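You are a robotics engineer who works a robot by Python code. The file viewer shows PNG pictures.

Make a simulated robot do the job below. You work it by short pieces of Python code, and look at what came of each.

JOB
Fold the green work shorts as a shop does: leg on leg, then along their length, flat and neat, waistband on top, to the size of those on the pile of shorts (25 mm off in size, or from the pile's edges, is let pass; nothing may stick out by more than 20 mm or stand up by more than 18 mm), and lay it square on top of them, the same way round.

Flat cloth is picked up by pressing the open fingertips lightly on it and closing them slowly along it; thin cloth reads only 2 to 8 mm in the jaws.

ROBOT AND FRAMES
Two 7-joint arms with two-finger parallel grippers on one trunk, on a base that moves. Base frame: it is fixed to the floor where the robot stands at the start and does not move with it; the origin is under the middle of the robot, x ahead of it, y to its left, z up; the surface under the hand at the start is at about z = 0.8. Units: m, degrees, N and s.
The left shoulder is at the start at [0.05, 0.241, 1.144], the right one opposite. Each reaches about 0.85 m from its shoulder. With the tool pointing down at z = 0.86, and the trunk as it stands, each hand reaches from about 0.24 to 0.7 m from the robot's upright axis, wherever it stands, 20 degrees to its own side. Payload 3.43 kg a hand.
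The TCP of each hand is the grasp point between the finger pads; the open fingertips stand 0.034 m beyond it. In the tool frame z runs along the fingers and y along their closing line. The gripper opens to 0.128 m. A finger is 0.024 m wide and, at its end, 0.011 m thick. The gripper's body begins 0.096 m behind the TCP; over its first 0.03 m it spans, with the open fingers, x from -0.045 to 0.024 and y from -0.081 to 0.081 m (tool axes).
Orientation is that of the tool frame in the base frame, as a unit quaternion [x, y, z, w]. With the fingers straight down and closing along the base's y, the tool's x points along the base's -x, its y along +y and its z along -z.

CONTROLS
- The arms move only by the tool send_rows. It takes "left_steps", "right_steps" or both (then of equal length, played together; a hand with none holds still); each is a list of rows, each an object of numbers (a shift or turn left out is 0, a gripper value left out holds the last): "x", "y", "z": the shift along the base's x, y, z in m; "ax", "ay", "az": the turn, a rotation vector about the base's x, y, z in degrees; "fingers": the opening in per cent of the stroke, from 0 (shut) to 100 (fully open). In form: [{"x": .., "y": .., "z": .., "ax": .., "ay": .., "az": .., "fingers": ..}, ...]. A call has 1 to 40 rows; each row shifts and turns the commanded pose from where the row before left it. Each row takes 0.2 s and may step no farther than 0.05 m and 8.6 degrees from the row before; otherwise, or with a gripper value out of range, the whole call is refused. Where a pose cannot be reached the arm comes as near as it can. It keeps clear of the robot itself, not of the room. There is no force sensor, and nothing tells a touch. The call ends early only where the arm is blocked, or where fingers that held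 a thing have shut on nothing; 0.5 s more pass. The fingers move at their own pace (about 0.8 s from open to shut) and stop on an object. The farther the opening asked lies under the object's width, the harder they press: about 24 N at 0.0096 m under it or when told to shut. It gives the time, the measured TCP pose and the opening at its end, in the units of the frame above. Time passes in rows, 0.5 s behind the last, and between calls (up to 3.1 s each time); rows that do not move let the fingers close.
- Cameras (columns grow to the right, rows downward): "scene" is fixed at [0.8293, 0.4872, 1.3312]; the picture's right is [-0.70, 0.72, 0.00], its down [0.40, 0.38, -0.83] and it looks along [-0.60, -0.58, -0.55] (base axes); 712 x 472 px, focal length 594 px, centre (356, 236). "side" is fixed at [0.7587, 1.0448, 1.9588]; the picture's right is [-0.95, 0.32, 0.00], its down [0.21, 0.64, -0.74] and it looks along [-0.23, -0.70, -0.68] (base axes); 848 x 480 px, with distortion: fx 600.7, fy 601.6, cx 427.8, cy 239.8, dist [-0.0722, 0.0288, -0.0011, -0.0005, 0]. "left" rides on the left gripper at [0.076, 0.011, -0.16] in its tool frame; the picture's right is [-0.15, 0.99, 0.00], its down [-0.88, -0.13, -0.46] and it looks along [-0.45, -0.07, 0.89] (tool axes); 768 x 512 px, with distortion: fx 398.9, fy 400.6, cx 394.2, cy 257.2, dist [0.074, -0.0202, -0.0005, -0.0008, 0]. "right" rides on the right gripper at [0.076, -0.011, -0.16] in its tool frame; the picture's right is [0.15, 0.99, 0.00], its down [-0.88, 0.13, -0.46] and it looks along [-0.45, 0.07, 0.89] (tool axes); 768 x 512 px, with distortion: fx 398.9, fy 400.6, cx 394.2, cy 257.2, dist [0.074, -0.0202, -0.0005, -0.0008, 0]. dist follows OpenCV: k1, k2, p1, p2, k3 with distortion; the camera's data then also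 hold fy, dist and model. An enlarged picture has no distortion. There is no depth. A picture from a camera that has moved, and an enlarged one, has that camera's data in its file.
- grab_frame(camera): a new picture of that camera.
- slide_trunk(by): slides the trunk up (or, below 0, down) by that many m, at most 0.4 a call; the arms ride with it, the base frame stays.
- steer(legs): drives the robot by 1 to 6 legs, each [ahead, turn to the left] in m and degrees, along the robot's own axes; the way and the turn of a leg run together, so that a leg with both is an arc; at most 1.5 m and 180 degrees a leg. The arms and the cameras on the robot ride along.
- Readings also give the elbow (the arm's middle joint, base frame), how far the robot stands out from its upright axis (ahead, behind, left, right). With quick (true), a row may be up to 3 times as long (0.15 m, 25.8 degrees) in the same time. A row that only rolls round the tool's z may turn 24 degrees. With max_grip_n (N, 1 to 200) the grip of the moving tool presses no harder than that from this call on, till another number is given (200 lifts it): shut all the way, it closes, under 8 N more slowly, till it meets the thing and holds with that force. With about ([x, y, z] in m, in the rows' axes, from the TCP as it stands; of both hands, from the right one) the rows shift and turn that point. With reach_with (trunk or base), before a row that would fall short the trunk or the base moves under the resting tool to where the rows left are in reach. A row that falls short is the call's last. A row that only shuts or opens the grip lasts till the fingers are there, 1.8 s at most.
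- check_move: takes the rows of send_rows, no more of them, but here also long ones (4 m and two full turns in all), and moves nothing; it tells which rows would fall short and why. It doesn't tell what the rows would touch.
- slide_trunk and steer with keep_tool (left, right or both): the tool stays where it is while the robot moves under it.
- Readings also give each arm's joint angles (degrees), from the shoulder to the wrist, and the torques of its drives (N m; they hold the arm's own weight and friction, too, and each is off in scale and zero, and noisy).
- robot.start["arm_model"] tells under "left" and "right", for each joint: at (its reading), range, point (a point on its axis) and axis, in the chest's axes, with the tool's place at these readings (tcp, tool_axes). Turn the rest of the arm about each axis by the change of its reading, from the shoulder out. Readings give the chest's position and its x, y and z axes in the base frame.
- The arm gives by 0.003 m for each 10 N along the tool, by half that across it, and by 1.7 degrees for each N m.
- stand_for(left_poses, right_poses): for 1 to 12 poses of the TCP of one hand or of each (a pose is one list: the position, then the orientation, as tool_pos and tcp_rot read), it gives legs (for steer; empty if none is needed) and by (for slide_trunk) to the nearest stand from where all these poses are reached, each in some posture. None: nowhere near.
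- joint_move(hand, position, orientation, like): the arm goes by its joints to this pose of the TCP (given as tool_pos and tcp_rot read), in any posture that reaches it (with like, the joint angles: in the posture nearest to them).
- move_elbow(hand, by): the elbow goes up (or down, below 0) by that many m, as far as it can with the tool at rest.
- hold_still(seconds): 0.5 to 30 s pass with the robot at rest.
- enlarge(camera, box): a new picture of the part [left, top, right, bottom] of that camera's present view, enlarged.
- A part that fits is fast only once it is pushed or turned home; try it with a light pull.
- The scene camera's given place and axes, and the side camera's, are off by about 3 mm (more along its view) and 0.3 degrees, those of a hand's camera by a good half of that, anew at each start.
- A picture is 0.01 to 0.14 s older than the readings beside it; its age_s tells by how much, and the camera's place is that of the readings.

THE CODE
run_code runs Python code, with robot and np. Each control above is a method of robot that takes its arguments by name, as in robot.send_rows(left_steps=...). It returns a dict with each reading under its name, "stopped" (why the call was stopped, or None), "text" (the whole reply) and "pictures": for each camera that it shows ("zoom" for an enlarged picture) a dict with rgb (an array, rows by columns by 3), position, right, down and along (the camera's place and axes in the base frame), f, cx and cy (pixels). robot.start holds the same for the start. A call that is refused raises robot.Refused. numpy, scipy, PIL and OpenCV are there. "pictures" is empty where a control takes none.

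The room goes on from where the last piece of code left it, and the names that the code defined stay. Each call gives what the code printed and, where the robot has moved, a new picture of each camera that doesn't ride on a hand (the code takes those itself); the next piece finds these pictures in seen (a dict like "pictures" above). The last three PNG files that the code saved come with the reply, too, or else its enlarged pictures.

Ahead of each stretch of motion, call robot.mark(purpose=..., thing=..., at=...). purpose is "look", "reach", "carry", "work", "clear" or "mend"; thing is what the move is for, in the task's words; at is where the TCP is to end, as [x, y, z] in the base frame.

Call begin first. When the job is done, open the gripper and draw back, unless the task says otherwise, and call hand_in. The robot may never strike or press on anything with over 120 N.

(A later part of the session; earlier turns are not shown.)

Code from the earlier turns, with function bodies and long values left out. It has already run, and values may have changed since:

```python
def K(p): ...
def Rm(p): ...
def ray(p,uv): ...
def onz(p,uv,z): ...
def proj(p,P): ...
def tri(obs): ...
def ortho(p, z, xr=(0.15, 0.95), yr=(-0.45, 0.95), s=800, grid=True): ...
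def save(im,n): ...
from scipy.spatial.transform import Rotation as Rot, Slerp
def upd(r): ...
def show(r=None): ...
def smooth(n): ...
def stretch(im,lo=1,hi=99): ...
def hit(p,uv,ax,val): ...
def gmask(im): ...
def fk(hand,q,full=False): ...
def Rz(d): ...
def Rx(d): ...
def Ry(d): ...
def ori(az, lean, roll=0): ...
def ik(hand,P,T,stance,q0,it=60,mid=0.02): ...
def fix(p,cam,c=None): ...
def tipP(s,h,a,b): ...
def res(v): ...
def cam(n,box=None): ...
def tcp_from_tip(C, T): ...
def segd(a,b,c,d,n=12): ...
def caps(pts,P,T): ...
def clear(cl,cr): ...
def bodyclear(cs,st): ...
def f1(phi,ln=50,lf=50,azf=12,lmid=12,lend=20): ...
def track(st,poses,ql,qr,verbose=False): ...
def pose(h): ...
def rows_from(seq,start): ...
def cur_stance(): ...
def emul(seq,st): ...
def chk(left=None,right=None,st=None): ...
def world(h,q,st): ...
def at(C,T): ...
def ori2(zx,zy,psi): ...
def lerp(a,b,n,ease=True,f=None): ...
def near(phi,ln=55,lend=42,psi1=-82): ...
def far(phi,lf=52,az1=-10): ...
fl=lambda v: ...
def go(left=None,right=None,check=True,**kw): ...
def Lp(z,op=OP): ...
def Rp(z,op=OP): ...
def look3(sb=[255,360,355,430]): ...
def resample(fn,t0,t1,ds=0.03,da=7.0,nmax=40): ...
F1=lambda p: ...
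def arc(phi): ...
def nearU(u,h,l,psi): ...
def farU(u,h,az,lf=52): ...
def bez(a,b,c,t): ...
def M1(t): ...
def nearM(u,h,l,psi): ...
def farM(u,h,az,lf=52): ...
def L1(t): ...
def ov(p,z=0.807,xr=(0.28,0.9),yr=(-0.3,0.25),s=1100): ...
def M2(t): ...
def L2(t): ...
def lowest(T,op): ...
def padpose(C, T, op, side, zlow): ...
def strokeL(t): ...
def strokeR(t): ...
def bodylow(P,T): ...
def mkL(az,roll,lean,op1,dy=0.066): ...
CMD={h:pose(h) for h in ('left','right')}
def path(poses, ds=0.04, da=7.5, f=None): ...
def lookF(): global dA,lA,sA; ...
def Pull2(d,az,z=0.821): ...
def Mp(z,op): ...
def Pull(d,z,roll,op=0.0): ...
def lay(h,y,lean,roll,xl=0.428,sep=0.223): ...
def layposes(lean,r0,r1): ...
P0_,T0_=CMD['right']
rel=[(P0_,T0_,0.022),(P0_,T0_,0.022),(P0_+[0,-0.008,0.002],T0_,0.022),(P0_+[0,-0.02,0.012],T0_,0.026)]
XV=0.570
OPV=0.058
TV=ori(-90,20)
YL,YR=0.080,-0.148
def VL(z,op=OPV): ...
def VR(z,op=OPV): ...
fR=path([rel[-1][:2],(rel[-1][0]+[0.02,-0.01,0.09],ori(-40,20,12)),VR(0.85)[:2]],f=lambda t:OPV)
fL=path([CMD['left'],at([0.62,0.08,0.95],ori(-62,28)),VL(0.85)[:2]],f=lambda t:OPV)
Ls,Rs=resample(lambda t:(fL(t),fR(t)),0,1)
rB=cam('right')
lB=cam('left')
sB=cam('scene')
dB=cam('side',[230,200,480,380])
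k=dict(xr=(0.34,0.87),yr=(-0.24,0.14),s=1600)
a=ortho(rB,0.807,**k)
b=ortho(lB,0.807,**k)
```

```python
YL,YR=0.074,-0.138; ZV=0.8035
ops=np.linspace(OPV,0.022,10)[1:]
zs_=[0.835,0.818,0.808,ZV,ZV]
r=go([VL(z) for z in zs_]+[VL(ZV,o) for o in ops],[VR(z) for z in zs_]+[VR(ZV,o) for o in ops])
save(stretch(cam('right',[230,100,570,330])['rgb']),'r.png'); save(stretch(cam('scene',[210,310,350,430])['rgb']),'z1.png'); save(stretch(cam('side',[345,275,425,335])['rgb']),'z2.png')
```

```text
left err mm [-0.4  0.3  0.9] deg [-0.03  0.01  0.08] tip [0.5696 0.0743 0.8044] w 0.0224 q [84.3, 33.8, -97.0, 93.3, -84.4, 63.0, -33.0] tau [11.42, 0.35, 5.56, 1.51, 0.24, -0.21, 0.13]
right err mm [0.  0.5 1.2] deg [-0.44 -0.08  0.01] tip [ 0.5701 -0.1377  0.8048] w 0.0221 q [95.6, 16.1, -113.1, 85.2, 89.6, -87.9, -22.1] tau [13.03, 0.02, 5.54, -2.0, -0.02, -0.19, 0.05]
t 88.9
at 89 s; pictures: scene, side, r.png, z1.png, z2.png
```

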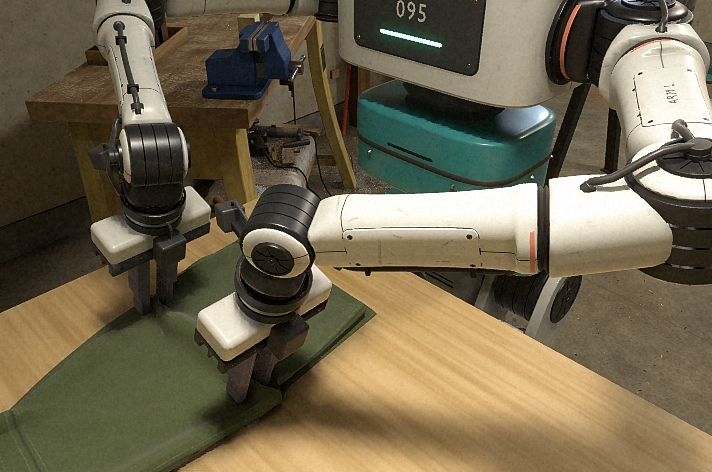

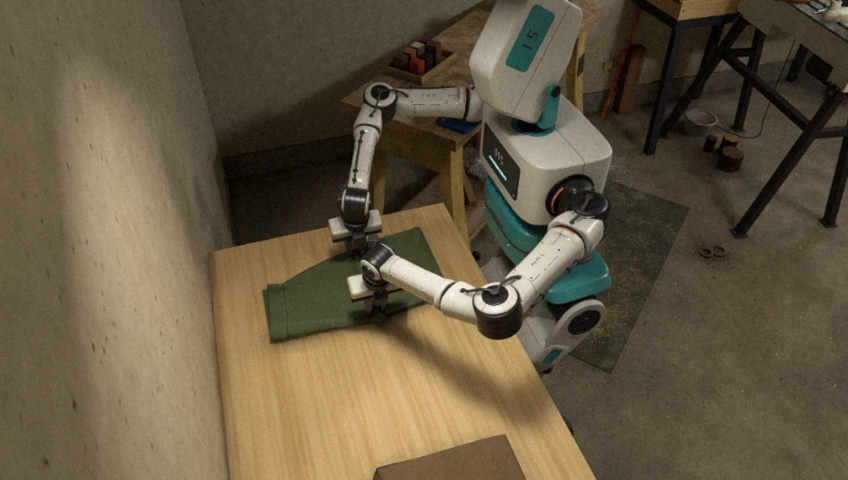

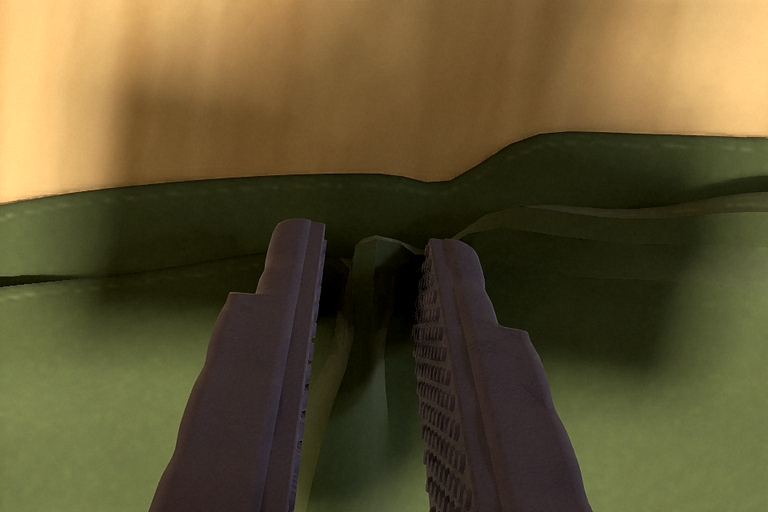

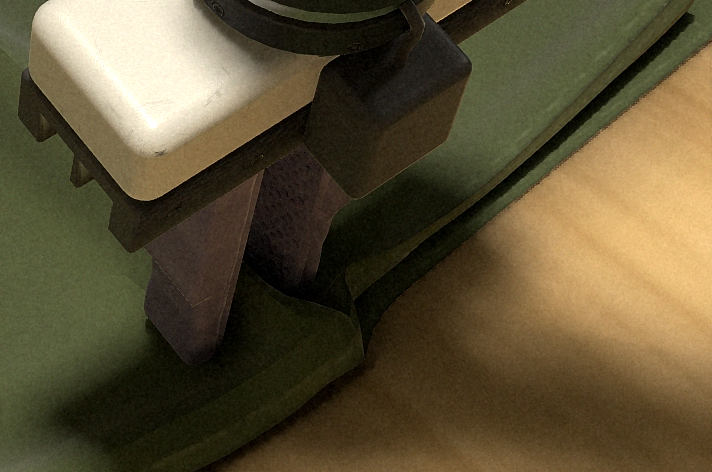

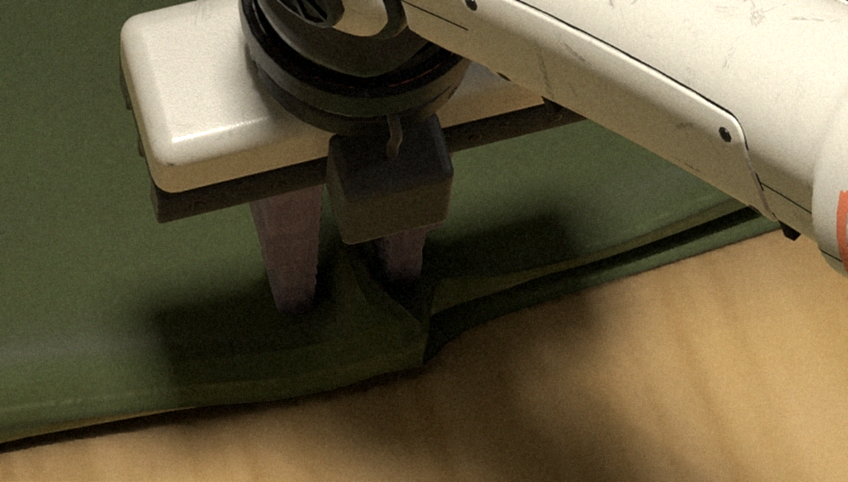

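```python
rC=cam('right'); lC=cam('left'); sC=cam('scene'); dC=cam('side',[230,200,480,380])
k=dict(xr=(0.34,0.87),yr=(-0.24,0.14),s=1150)
save(stretch(np.hstack([ortho(rC,0.805,**k),ortho(sC,0.805,**k),ortho(dC,0.805,**k)])),'o.png')
k=dict(xr=(0.45,0.70),yr=(-0.22,-0.10),s=3500)
save(stretch(np.hstack([ortho(rB,0.803,**k),ortho(rC,0.803,**k)])),'z1.png')
g=cam('right',[320,150,470,260])['rgb']; save(stretch(np.clip(g.astype(float)*3,0,255).astype(np.uint8)),'z2.png')
```

```text
at 89 s; pictures: o.png, z1.png, z2.png
```

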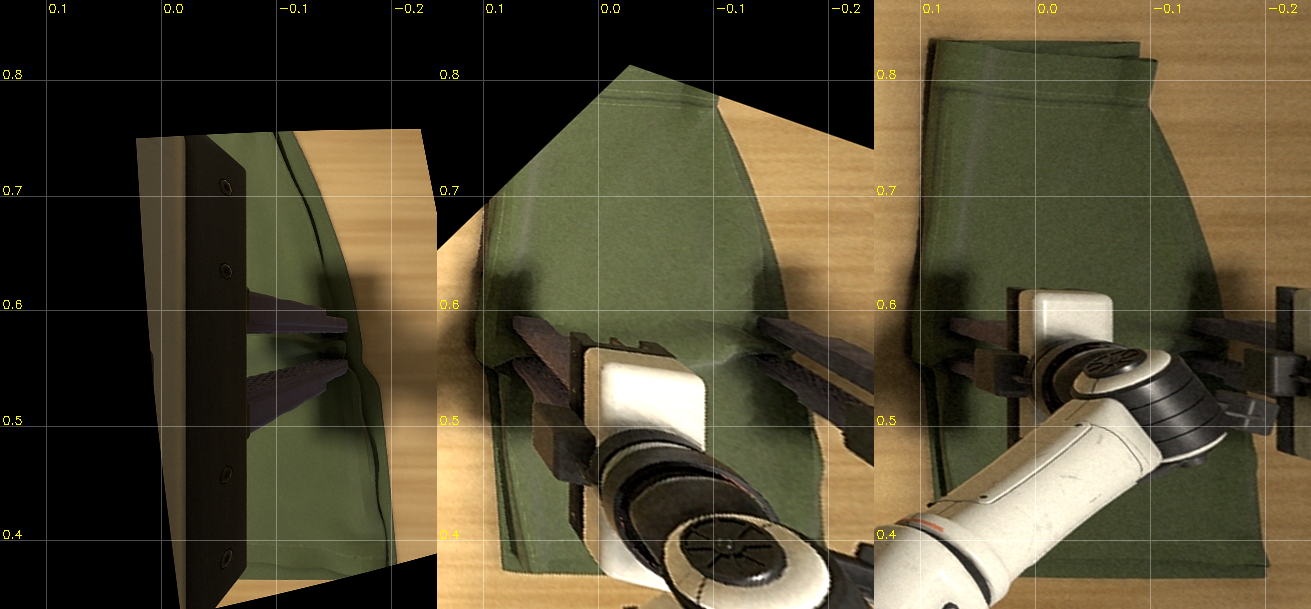

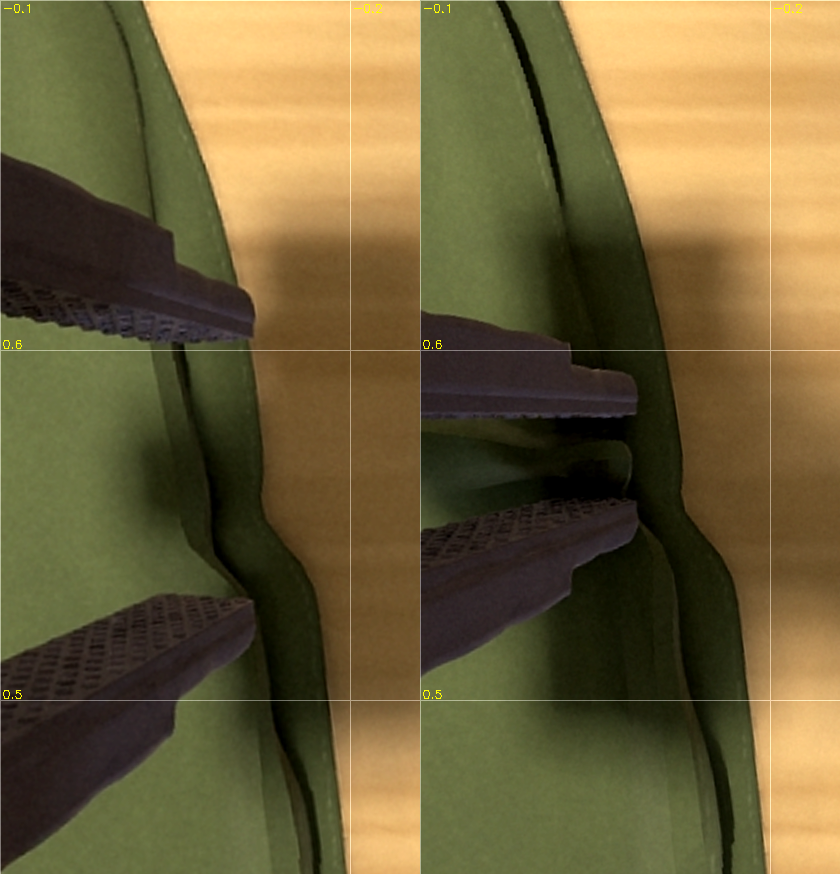

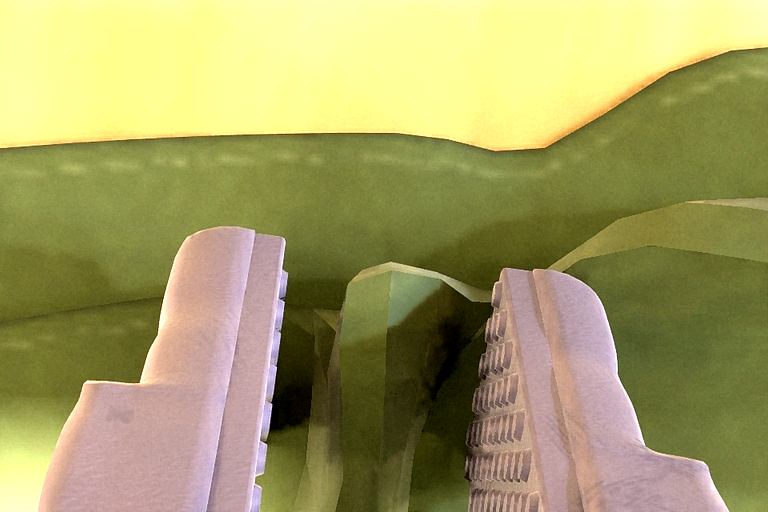

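```python
ops=np.linspace(0.022,0.06,6)[1:]
TL2=ori(-90,13); TR2=ori(-78,-13)
CORN2=np.array([0.012,0,0.034])
def at2(C,T): return (np.array(C,float)-T@CORN2,T)
def VL2(z,op): return at([XV,0.094,z],TL2)+(op,)
def VR2(z,op): return at2([XV-0.001,-0.170,z],TR2)+(op,)
print(TR2[:,1],TR2[:,2])
Ls=[VL(ZV+0.0005,o) for o in ops]+[VL(ZV+0.0005,0.06)]*2+[VL(0.815,0.06)]; Rs=[VR(ZV+0.0005,o) for o in ops]+[VR(ZV+0.0005,0.06)]*2+[VR(0.815,0.06)]
fL=path([Ls[-1][:2],VL2(0.84,0)[:2],VL2(0.83,0)[:2]],f=lambda t:0.06); fR=path([Rs[-1][:2],(VR2(0.845,0)[0]+[0,0.012,0],ori(-84,3)),VR2(0.828,0)[:2]],f=lambda t:0.06)
a,b=resample(lambda t:(fL(t),fR(t)),0,1)
robot.mark(purpose='mend',thing='green work shorts: grip anew so that both legs are taken',at=fl(VR2(0.802,0)[0]))
r=go(Ls+a,Rs+b)
rD=cam('right'); lD=cam('left'); sD=cam('scene'); dD=cam('side',[230,200,480,380])
k=dict(xr=(0.34,0.87),yr=(-0.24,0.14),s=1150)
save(stretch(np.hstack([ortho(sD,0.805,**k),ortho(dD,0.805,**k)])),'o.png')
rDz=cam('right',[200,100,600,365]); lDz=cam('left',[200,100,600,365]); sDz=cam('scene',[220,340,340,440])
save(stretch(np.hstack([ortho(rDz,0.804,xr=(0.49,0.66),yr=(-0.22,-0.10),s=3500),ortho(lDz,0.804,xr=(0.49,0.66),yr=(0.03,0.15),s=3500),ortho(sDz,0.804,xr=(0.49,0.66),yr=(0.03,0.15),s=3500)])),'z1.png')
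```

```text
[-0.9781 -0.2079  0.    ] [-0.0468  0.22   -0.9744]
left err mm [-0.2  0.5 -0. ] deg [-0.41  0.1   0.15] tip [0.5697 0.0943 0.8299] w 0.0599 q [89.8, 32.6, -98.7, 94.0, -84.0, 69.5, -29.8] tau [13.57, -0.67, 6.63, 0.76, 0.31, -0.29, 0.09]
right err mm [-0.4 -0.6 -0.2] deg [-0.33 -0.17 -0.09] tip [ 0.5639 -0.1479  0.8331] w 0.0602 q [91.9, 43.0, -102.0, 94.2, 101.0, -71.4, -53.8] tau [13.17, -0.18, 6.97, -1.54, 0.18, 0.08, 0.05]
t 93.2
at 93 s; pictures: scene, side, o.png, z1.png
```

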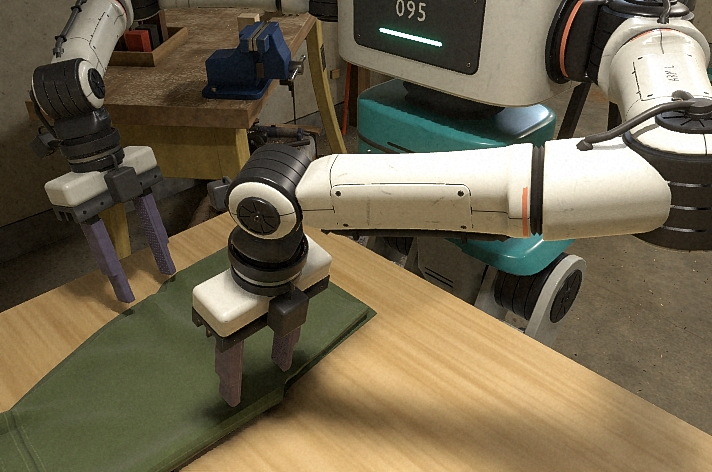

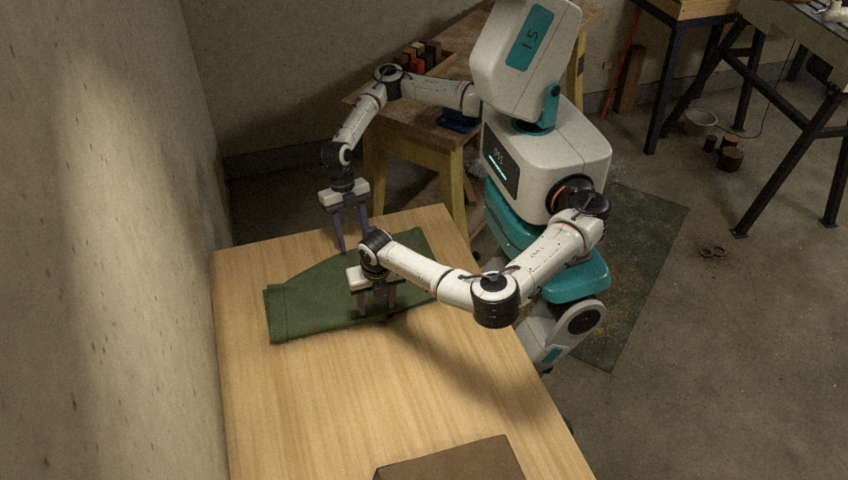

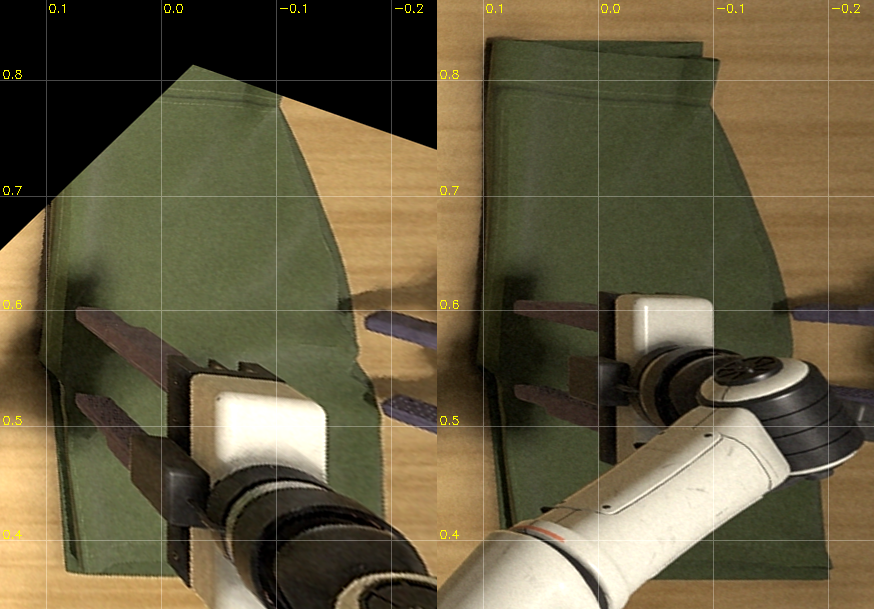

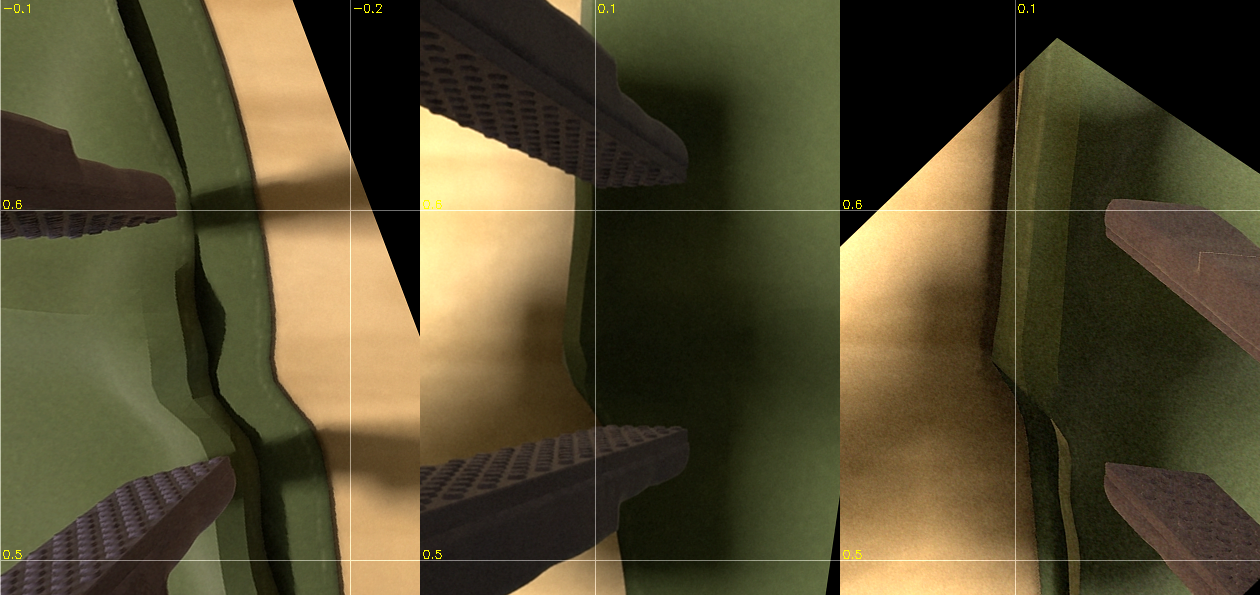

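```python
TL2=ori(-85,13)
def VL2(z,op): return at([XV,0.0935,z],TL2)+(op,)
def VR2(z,op): return at2([XV-0.001,-0.1725,z],TR2)+(op,)
ops=np.linspace(0.06,0.024,10)[1:]
ZL,ZR=0.802,0.8003
robot.mark(purpose='reach',thing='green work shorts at the cross-fold line',at=fl(VR2(0.802,0)[0]))
r=go([VL2(z,0.06) for z in (0.817,0.807,ZL,ZL)]+[VL2(ZL,o) for o in ops],[VR2(z,0.06) for z in (0.815,0.805,ZR,ZR)]+[VR2(ZR,o) for o in ops])
def bright(im,g=2.0): return stretch(np.clip(255*(im/255.)**(1/g),0,255).astype(np.uint8))
def lookV():
    save(bright(cam('right',[250,130,550,330])['rgb']),'r.png'); save(np.vstack([bright(cam('scene',[210,330,340,430])['rgb']),bright(cam('scene',[90,240,220,340])['rgb'])]),'z1.png'); save(bright(cam('left',[250,150,550,350])['rgb']),'l.png')
lookV()
```

```text
left err mm [0.4 0.  2.9] deg [-0.32 -0.44 -0.14] tip [0.5707 0.0933 0.8048] w 0.0249 q [87.5, 32.2, -100.3, 94.0, -87.8, 66.2, -24.2] tau [10.45, 0.53, 4.52, 0.9, 0.3, 0.08, 0.07]
right err mm [-0.5  0.3  1.6] deg [ 0.   -0.16  0.16] tip [ 0.5637 -0.1493  0.8073] w 0.0241 q [89.4, 42.7, -103.3, 93.0, 99.6, -68.4, -55.2] tau [10.7, 0.15, 5.08, -1.19, -0.2, 0.1, 0.02]
t 98.5
at 99 s; pictures: scene, side, r.png, z1.png, l.png
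```

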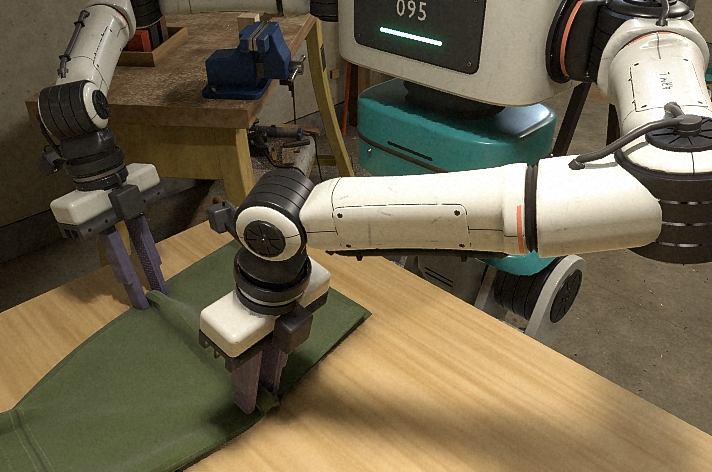

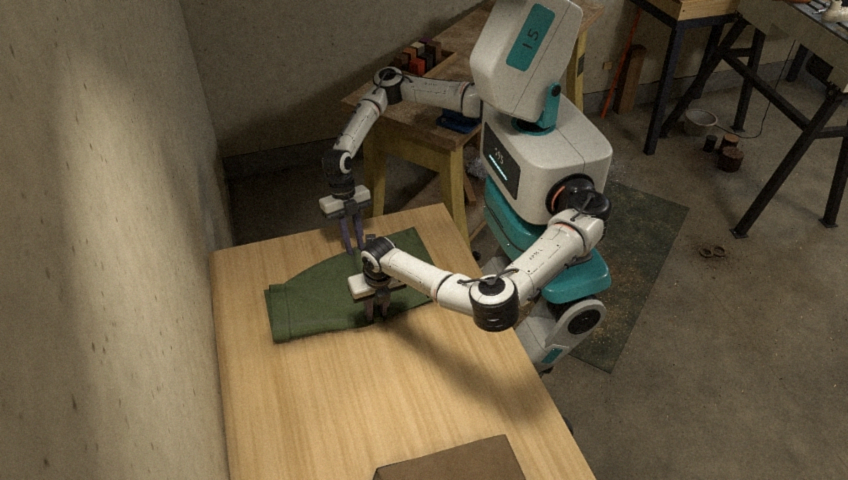

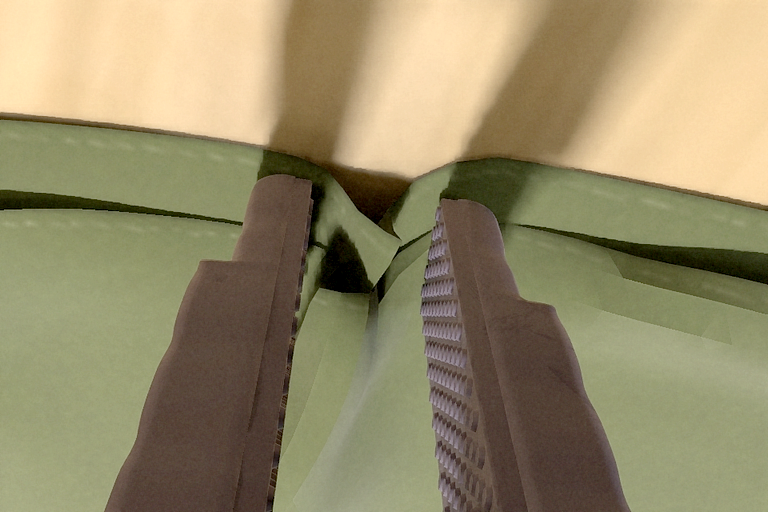

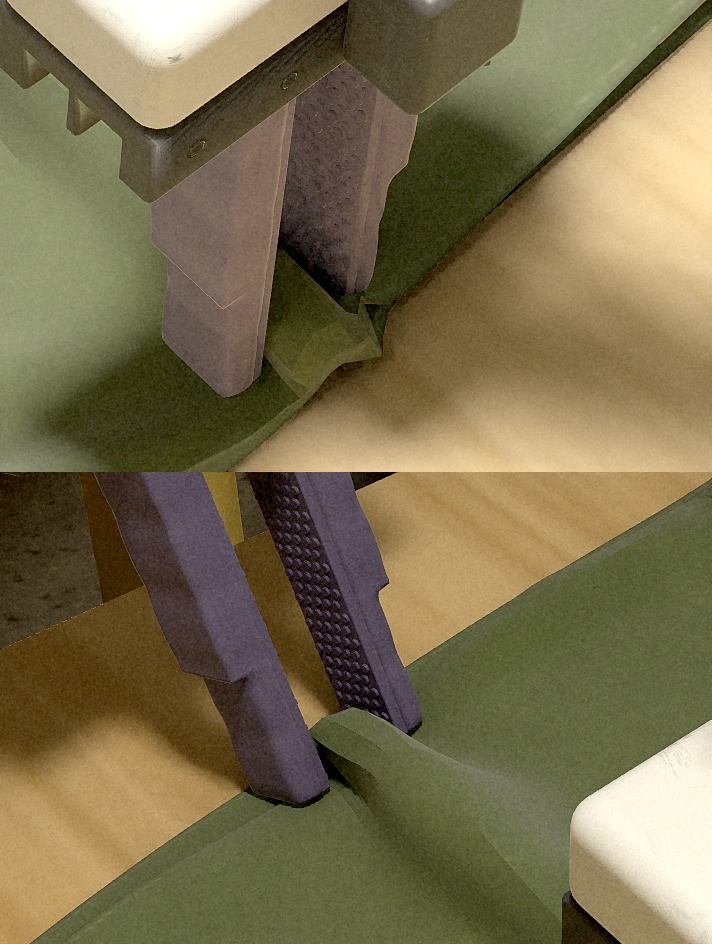

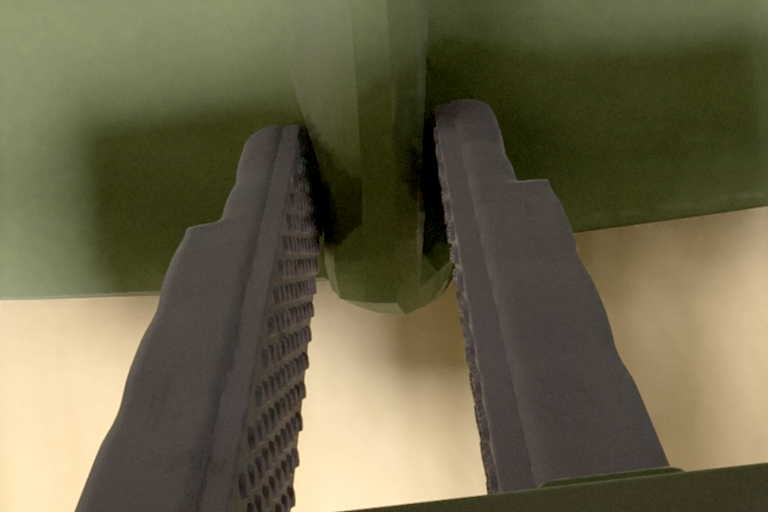

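```python
oo=[0.02,0.016,0,0,0,0,0]
r=go([VL2(ZL,o) for o in oo],[VR2(ZR,o) for o in oo])
lookV()
```

```text
left err mm [ 0.4 -1.3  4.3] deg [ 0.01 -0.22  0.24] tip [0.5706 0.0922 0.8063] w 0.0084 q [87.6, 31.9, -100.2, 93.9, -87.7, 66.6, -23.6] tau [9.9, -0.24, 3.76, 0.92, 0.13, 0.11, 0.04]
right err mm [-0.4  0.1  1.7] deg [ 0.25 -0.2  -0.01] tip [ 0.5639 -0.1493  0.8074] w 0.0062 q [89.2, 42.8, -103.2, 92.9, 99.8, -68.4, -55.4] tau [10.51, 0.7, 4.82, -1.02, 0.18, -0.28, 0.04]
t 101.1
at 101 s; pictures: scene, side, r.png, z1.png, l.png
```

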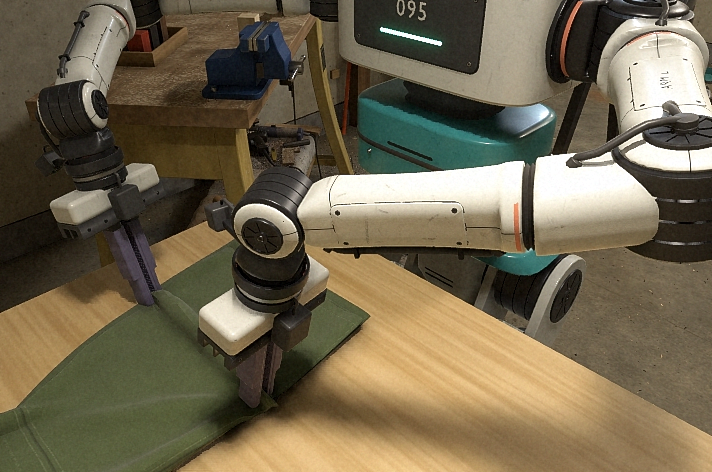

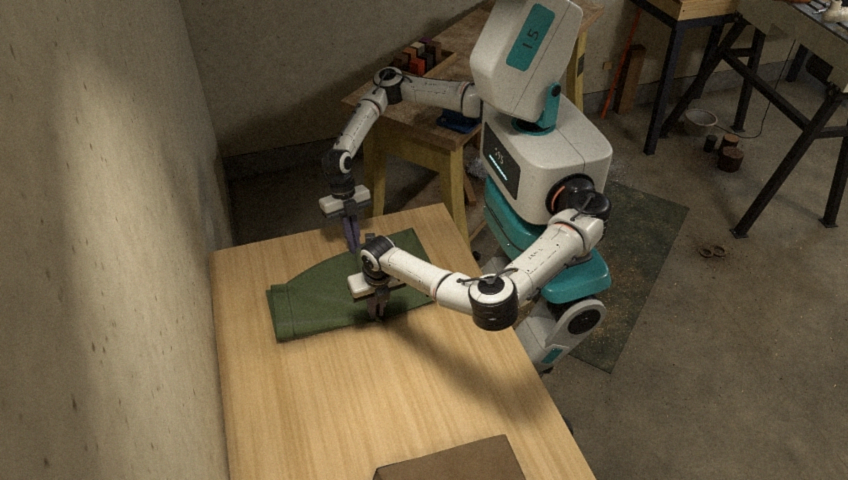

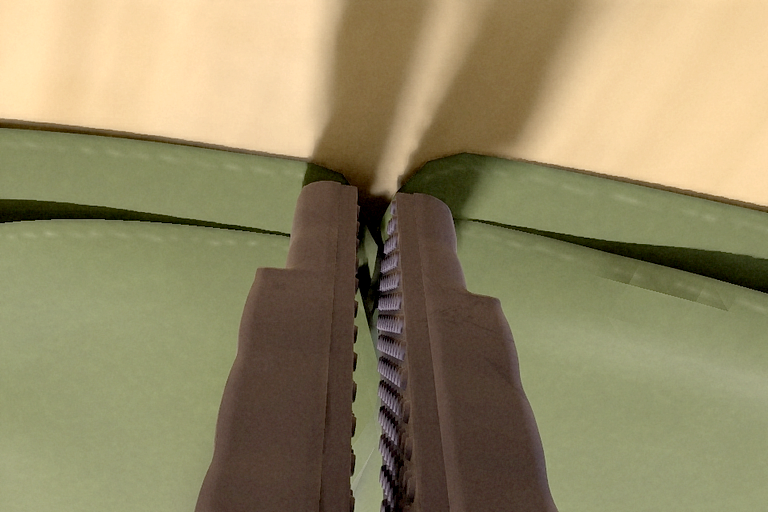

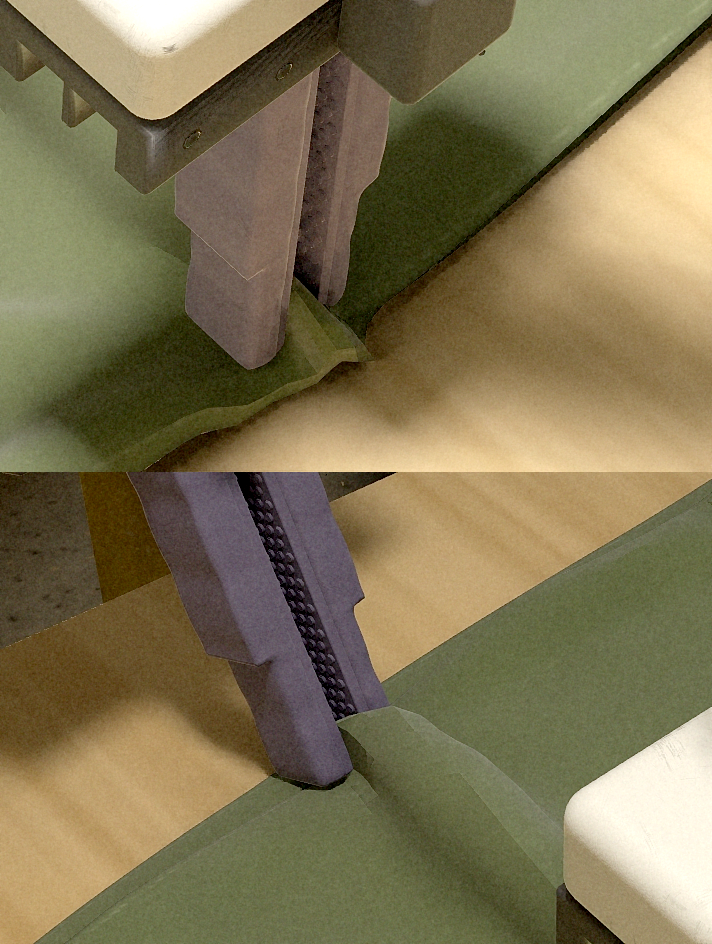

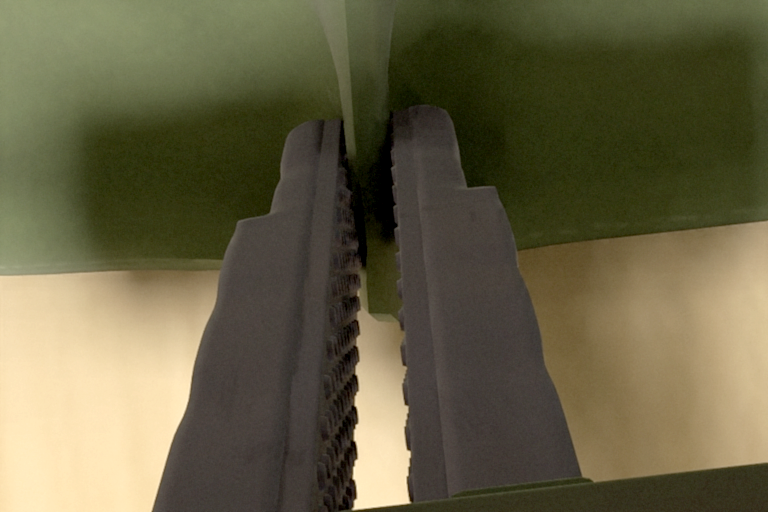

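```python
GP=np.array([0,0,0.024])
def atG(G,T): return (np.array(G,float)-T@GP,T)
GL0=pose('left')[0]+pose('left')[1]@GP; GR0=pose('right')[0]+pose('right')[1]@GP; print(GL0,GR0,np.linalg.norm(GL0-GR0))
def lift(h):
    k=np.clip((h-0.01)/0.16,0,1)
    gl=np.array([GL0[0],GL0[1]-0.002*k,0.8165+h]); gr=np.array([GR0[0],GR0[1]+0.003*k,0.8165+h])
    return atG(gl,ori(-85-3*k,13+2*k)),atG(gr,ori(-78-6*k,-13+23*k))
Ls,Rs=resample(lift,0.0,0.13,ds=0.02)
robot.mark(purpose='work',thing='green work shorts: fold along their length',at=fl(lift(0.3)[1][0]))
r=go(Ls,Rs)
save(bright(cam('right')['rgb'],1.3),'r.png'); save(bright(cam('side',[260,200,480,370])['rgb'],1.3),'z1.png'); save(bright(cam('left')['rgb'],1.3),'l.png')
```

```text
[0.5714 0.0828 0.8187] [ 0.5668 -0.163   0.8144] 0.24592440590029693
left err mm [ 0.1  0.1 -0. ] deg [ 0.11 -0.07 -0.13] tip [0.5711 0.0906 0.9338] w 0.0073 q [98.6, 33.3, -91.9, 94.4, -76.3, 79.3, -26.4] tau [13.56, -0.58, 6.84, -0.2, 0.25, -0.16, 0.09]
right err mm [-0.3  0.3 -1.3] deg [-0.08  0.35 -0.13] tip [ 0.5648 -0.1494  0.9343] w 0.0059 q [107.4, 33.1, -102.6, 94.8, 101.8, -89.6, -38.0] tau [13.48, -0.43, 6.55, -3.15, -0.09, -0.31, 0.04]
t 103.3
at 104 s; pictures: scene, side, r.png, z1.png, l.png
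```

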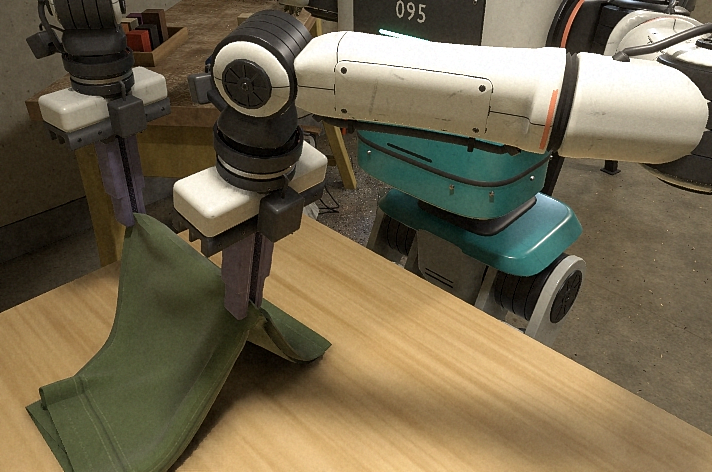

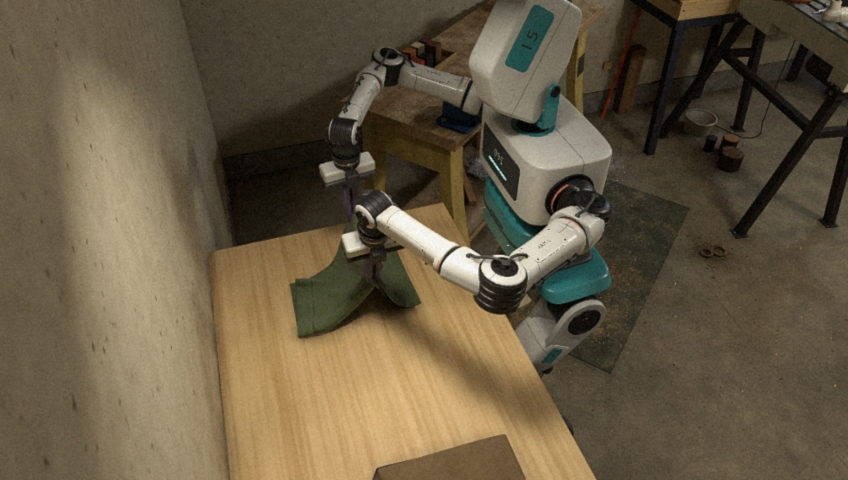

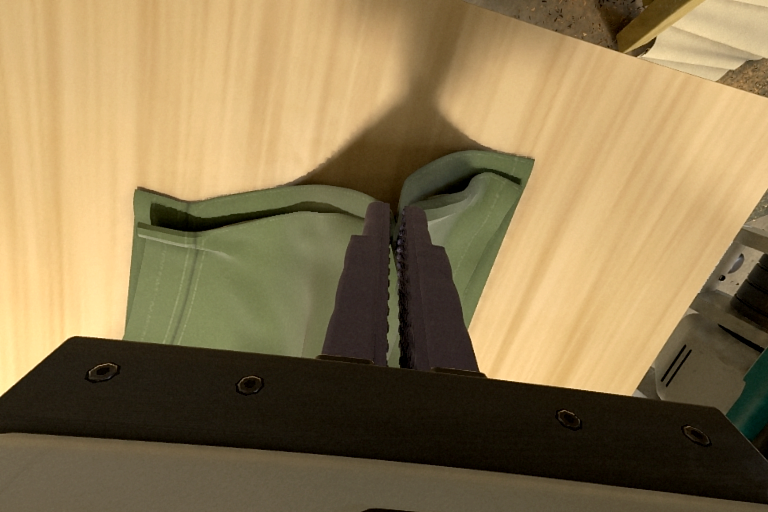

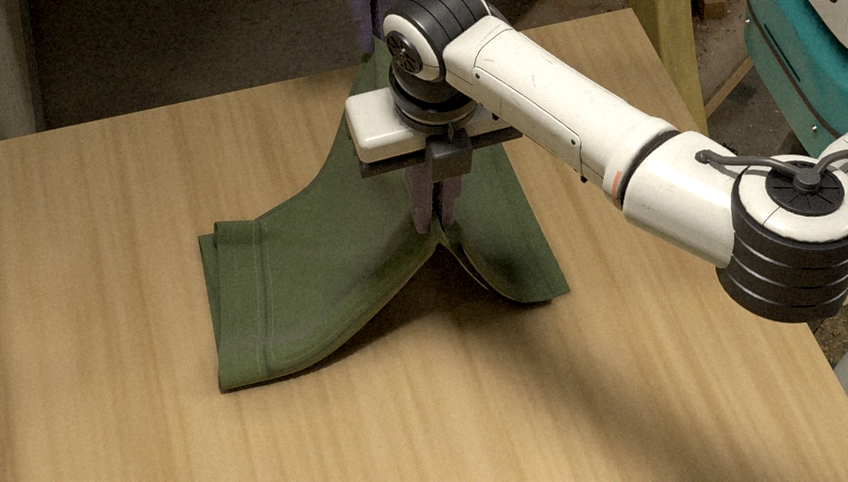

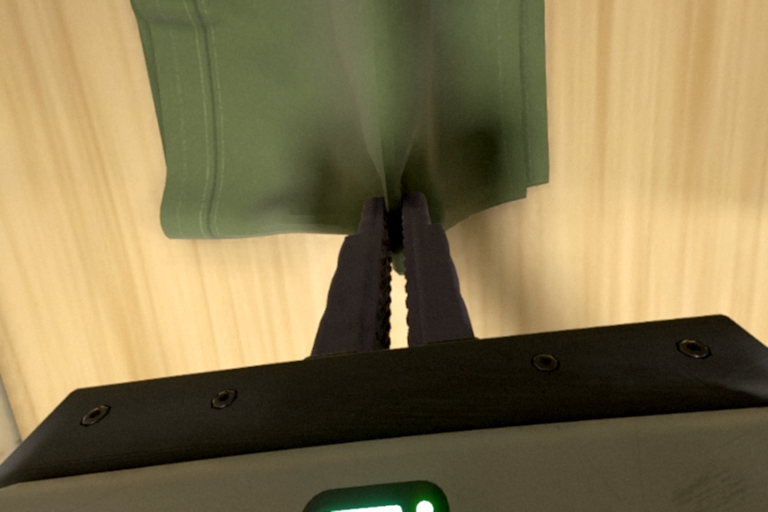

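```python
STF=(0.04,0.26,42,1.1444); XL=0.423; SEP=0.241
def layG(y,z,roll,ll=15,lr=12):
    return atG([XL,y,z],Rx(roll)@ori(2,ll)),atG([XL+SEP,y,z],Rx(roll)@ori(5,lr))
def toCur(p,st):
    return emul([p],st)[0]
def plan(st,r0,r1,lr=12,y0=0.77,z0=1.112):
    a,b=layG(y0,z0,r0,lr=lr); ca,cb=toCur(a,st),toCur(b,st)
    l1_,r1_=lift(0.25)
    def fn(t):
        # lift straight, then turn the pair rigidly about its middle
        if t<=0.3: return lift(0.13+0.12*t/0.3)
        s=(t-0.3)/0.7; out=[]
        gA=[p[0]+p[1]@GP for p in (l1_,r1_)]; gB=[p[0]+p[1]@GP for p in (ca,cb)]
        mA,mB=np.mean(gA,0),np.mean(gB,0); e=s*s*(3-2*s)*0.5+0.5*s*s; ez=1-(1-s)**3
        m=mA+(mB-mA)*np.array([e,e,ez]); ang=(90-st[2]+cur_stance()[2])
        for i,(p,q) in enumerate(((l1_,ca),(r1_,cb))):
            d=Rz(ang*e)@((gA[i]-mA)*(1-e)+e*(Rz(-ang)@(gB[i]-mB)))
            T=Rz(ang*e)@Slerp([0,1],Rot.from_matrix([p[1],Rz(-ang)@q[1]]))(e).as_matrix()
            out.append(atG(m+d,T))
        return tuple(out)
    down=[layG(y0+(0.51-y0)*t,z0+(0.85-z0)*t,r0+(r1-r0)*t,lr=lr) for t in np.linspace(0,1,8)[1:]]
    return fn,[toCur(d[0],st) for d in down],[toCur(d[1],st) for d in down]
for st,r0,r1,lr in ((STF,55,35,12),(STF,55,45,15),((0.04,0.29,40,1.1444),50,40,15),((0.05,0.30,36,1.1444),45,40,15),((0.05,0.27,40,1.1444),55,45,15)):
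    fn,dl,dr=plan(st,r0,r1,lr); Ls,Rs=resample(fn,0,1)
    print(st,r0,r1,len(Ls),chk(Ls+dl,Rs+dr)[:400])
```

```text
(0.04, 0.26, 42, 1.1444) 55 35 18 every row is in reach
(0.04, 0.26, 42, 1.1444) 55 45 18 every row is in reach
(0.04, 0.29, 40, 1.1444) 50 40 17 every row is in reach
(0.05, 0.3, 36, 1.1444) 45 40 18 every row is in reach
(0.05, 0.27, 40, 1.1444) 55 45 18 every row is in reach
at 104 s; pictures: scene, side
```

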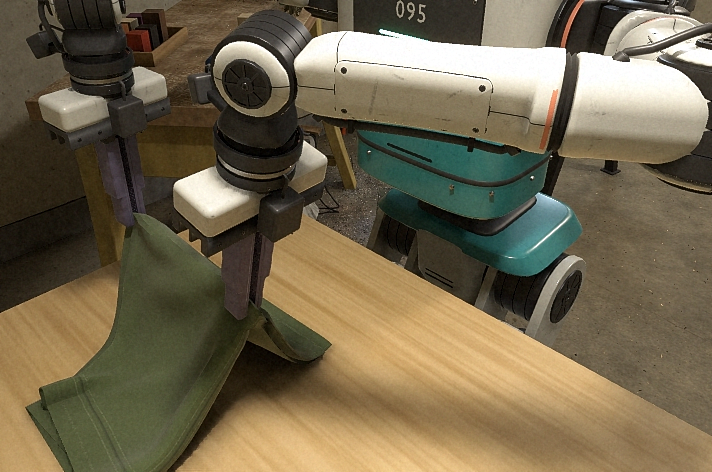

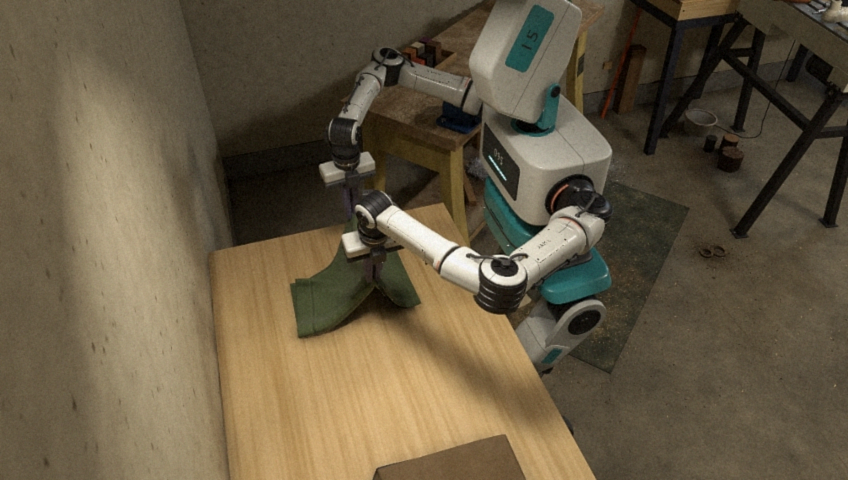

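```python
STF=(0.045,0.285,39,1.1444)
fn,dl,dr=plan(STF,45,45,14); Ls,Rs=resample(fn,0,1,ds=0.022,da=4.5); print(len(Ls))
print(chk(Ls[1::2]+dl,Rs[1::2]+dr))
r=go(Ls,Rs)
save(bright(cam('right')['rgb'],1.3),'r.png'); save(bright(cam('side',[220,150,480,400])['rgb'],1.3),'z1.png'); save(bright(cam('left')['rgb'],1.3),'l.png')
```

```text
24
every row is in reach
left err mm [-0.2 -0.2 -0.6] deg [ 0.05  0.08 -0.05] tip [0.686  0.157  1.1017] w 0.0067 q [121.9, 17.5, -104.8, 91.3, -106.5, 93.9, 25.7] tau [13.22, 1.56, 5.53, -1.99, -0.87, 0.38, 0.09]
right err mm [-0.9  0.  -1.7] deg [-0.26 -0.11 -0.12] tip [0.872  0.0048 1.1003] w 0.0056 q [102.1, 0.7, -82.9, 26.8, 93.5, -56.4, -114.3] tau [18.15, 1.55, 3.66, -1.81, -0.03, 1.23, 0.0]
t 108.9
at 109 s; pictures: scene, side, r.png, z1.png, l.png
```

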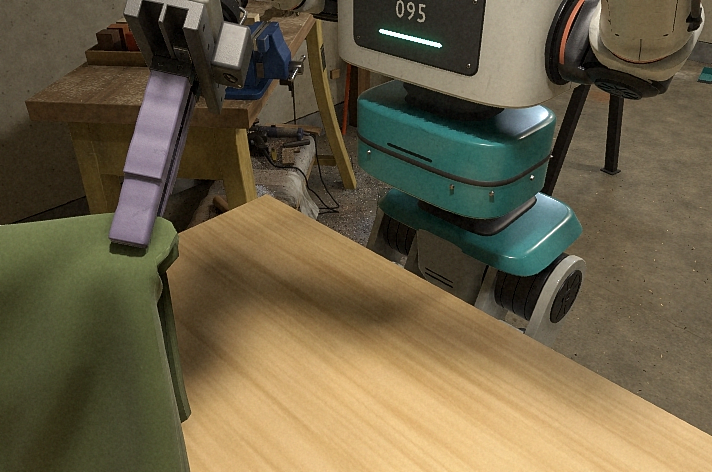

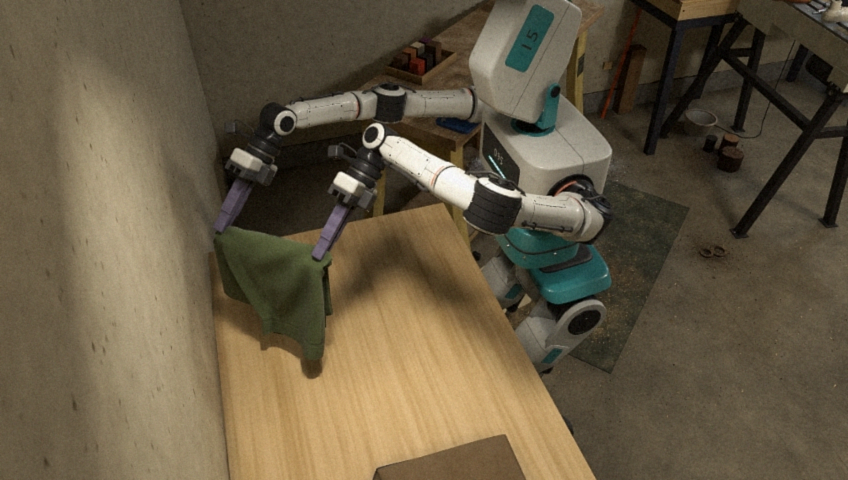

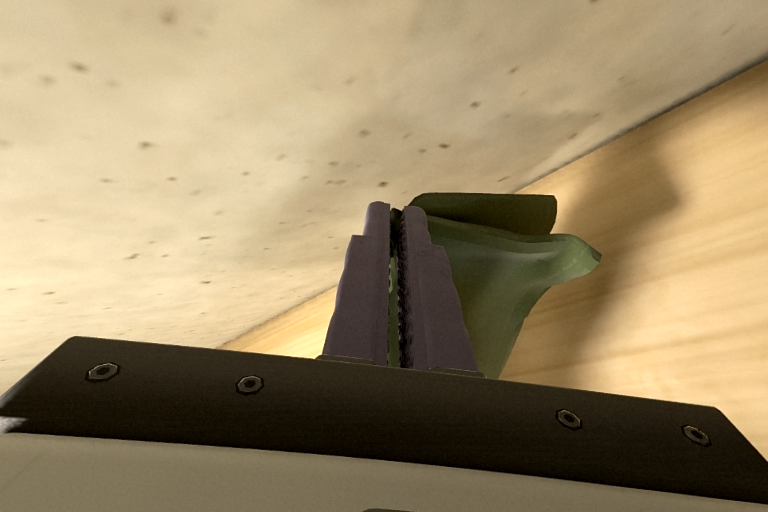

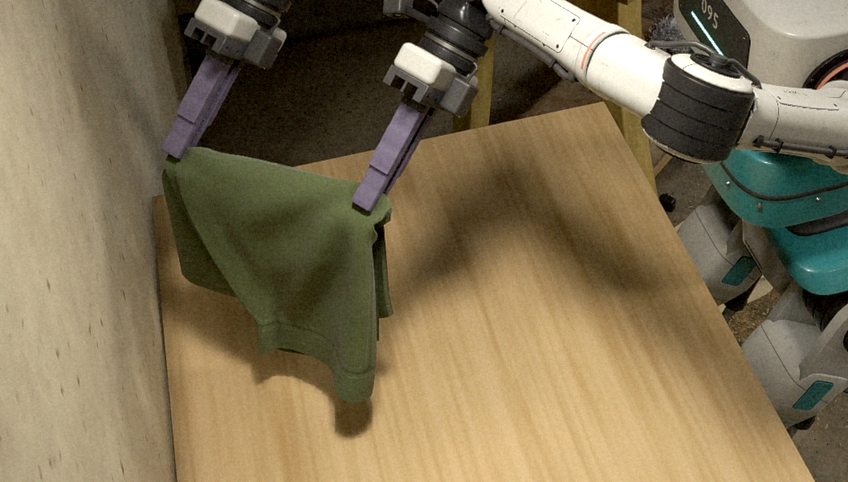

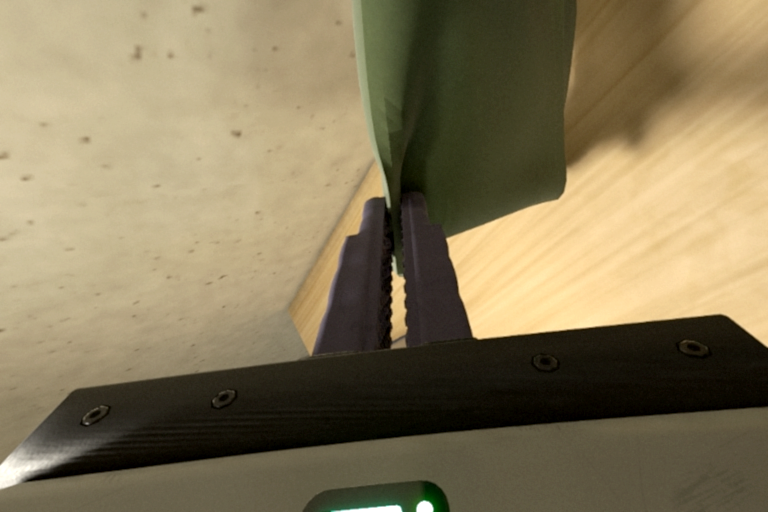

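```python
sE=cam('scene',[60,200,260,472]); dE=cam('side',[205,220,345,385]); rE=cam('right',[380,150,640,380]); lE=cam('left')
save(bright(sE['rgb'],1.5),'z1.png'); save(bright(dE['rgb'],1.5),'z2.png'); save(bright(rE['rgb'],1.5),'r.png')
```

```text
at 112 s; pictures: z1.png, z2.png, r.png
```

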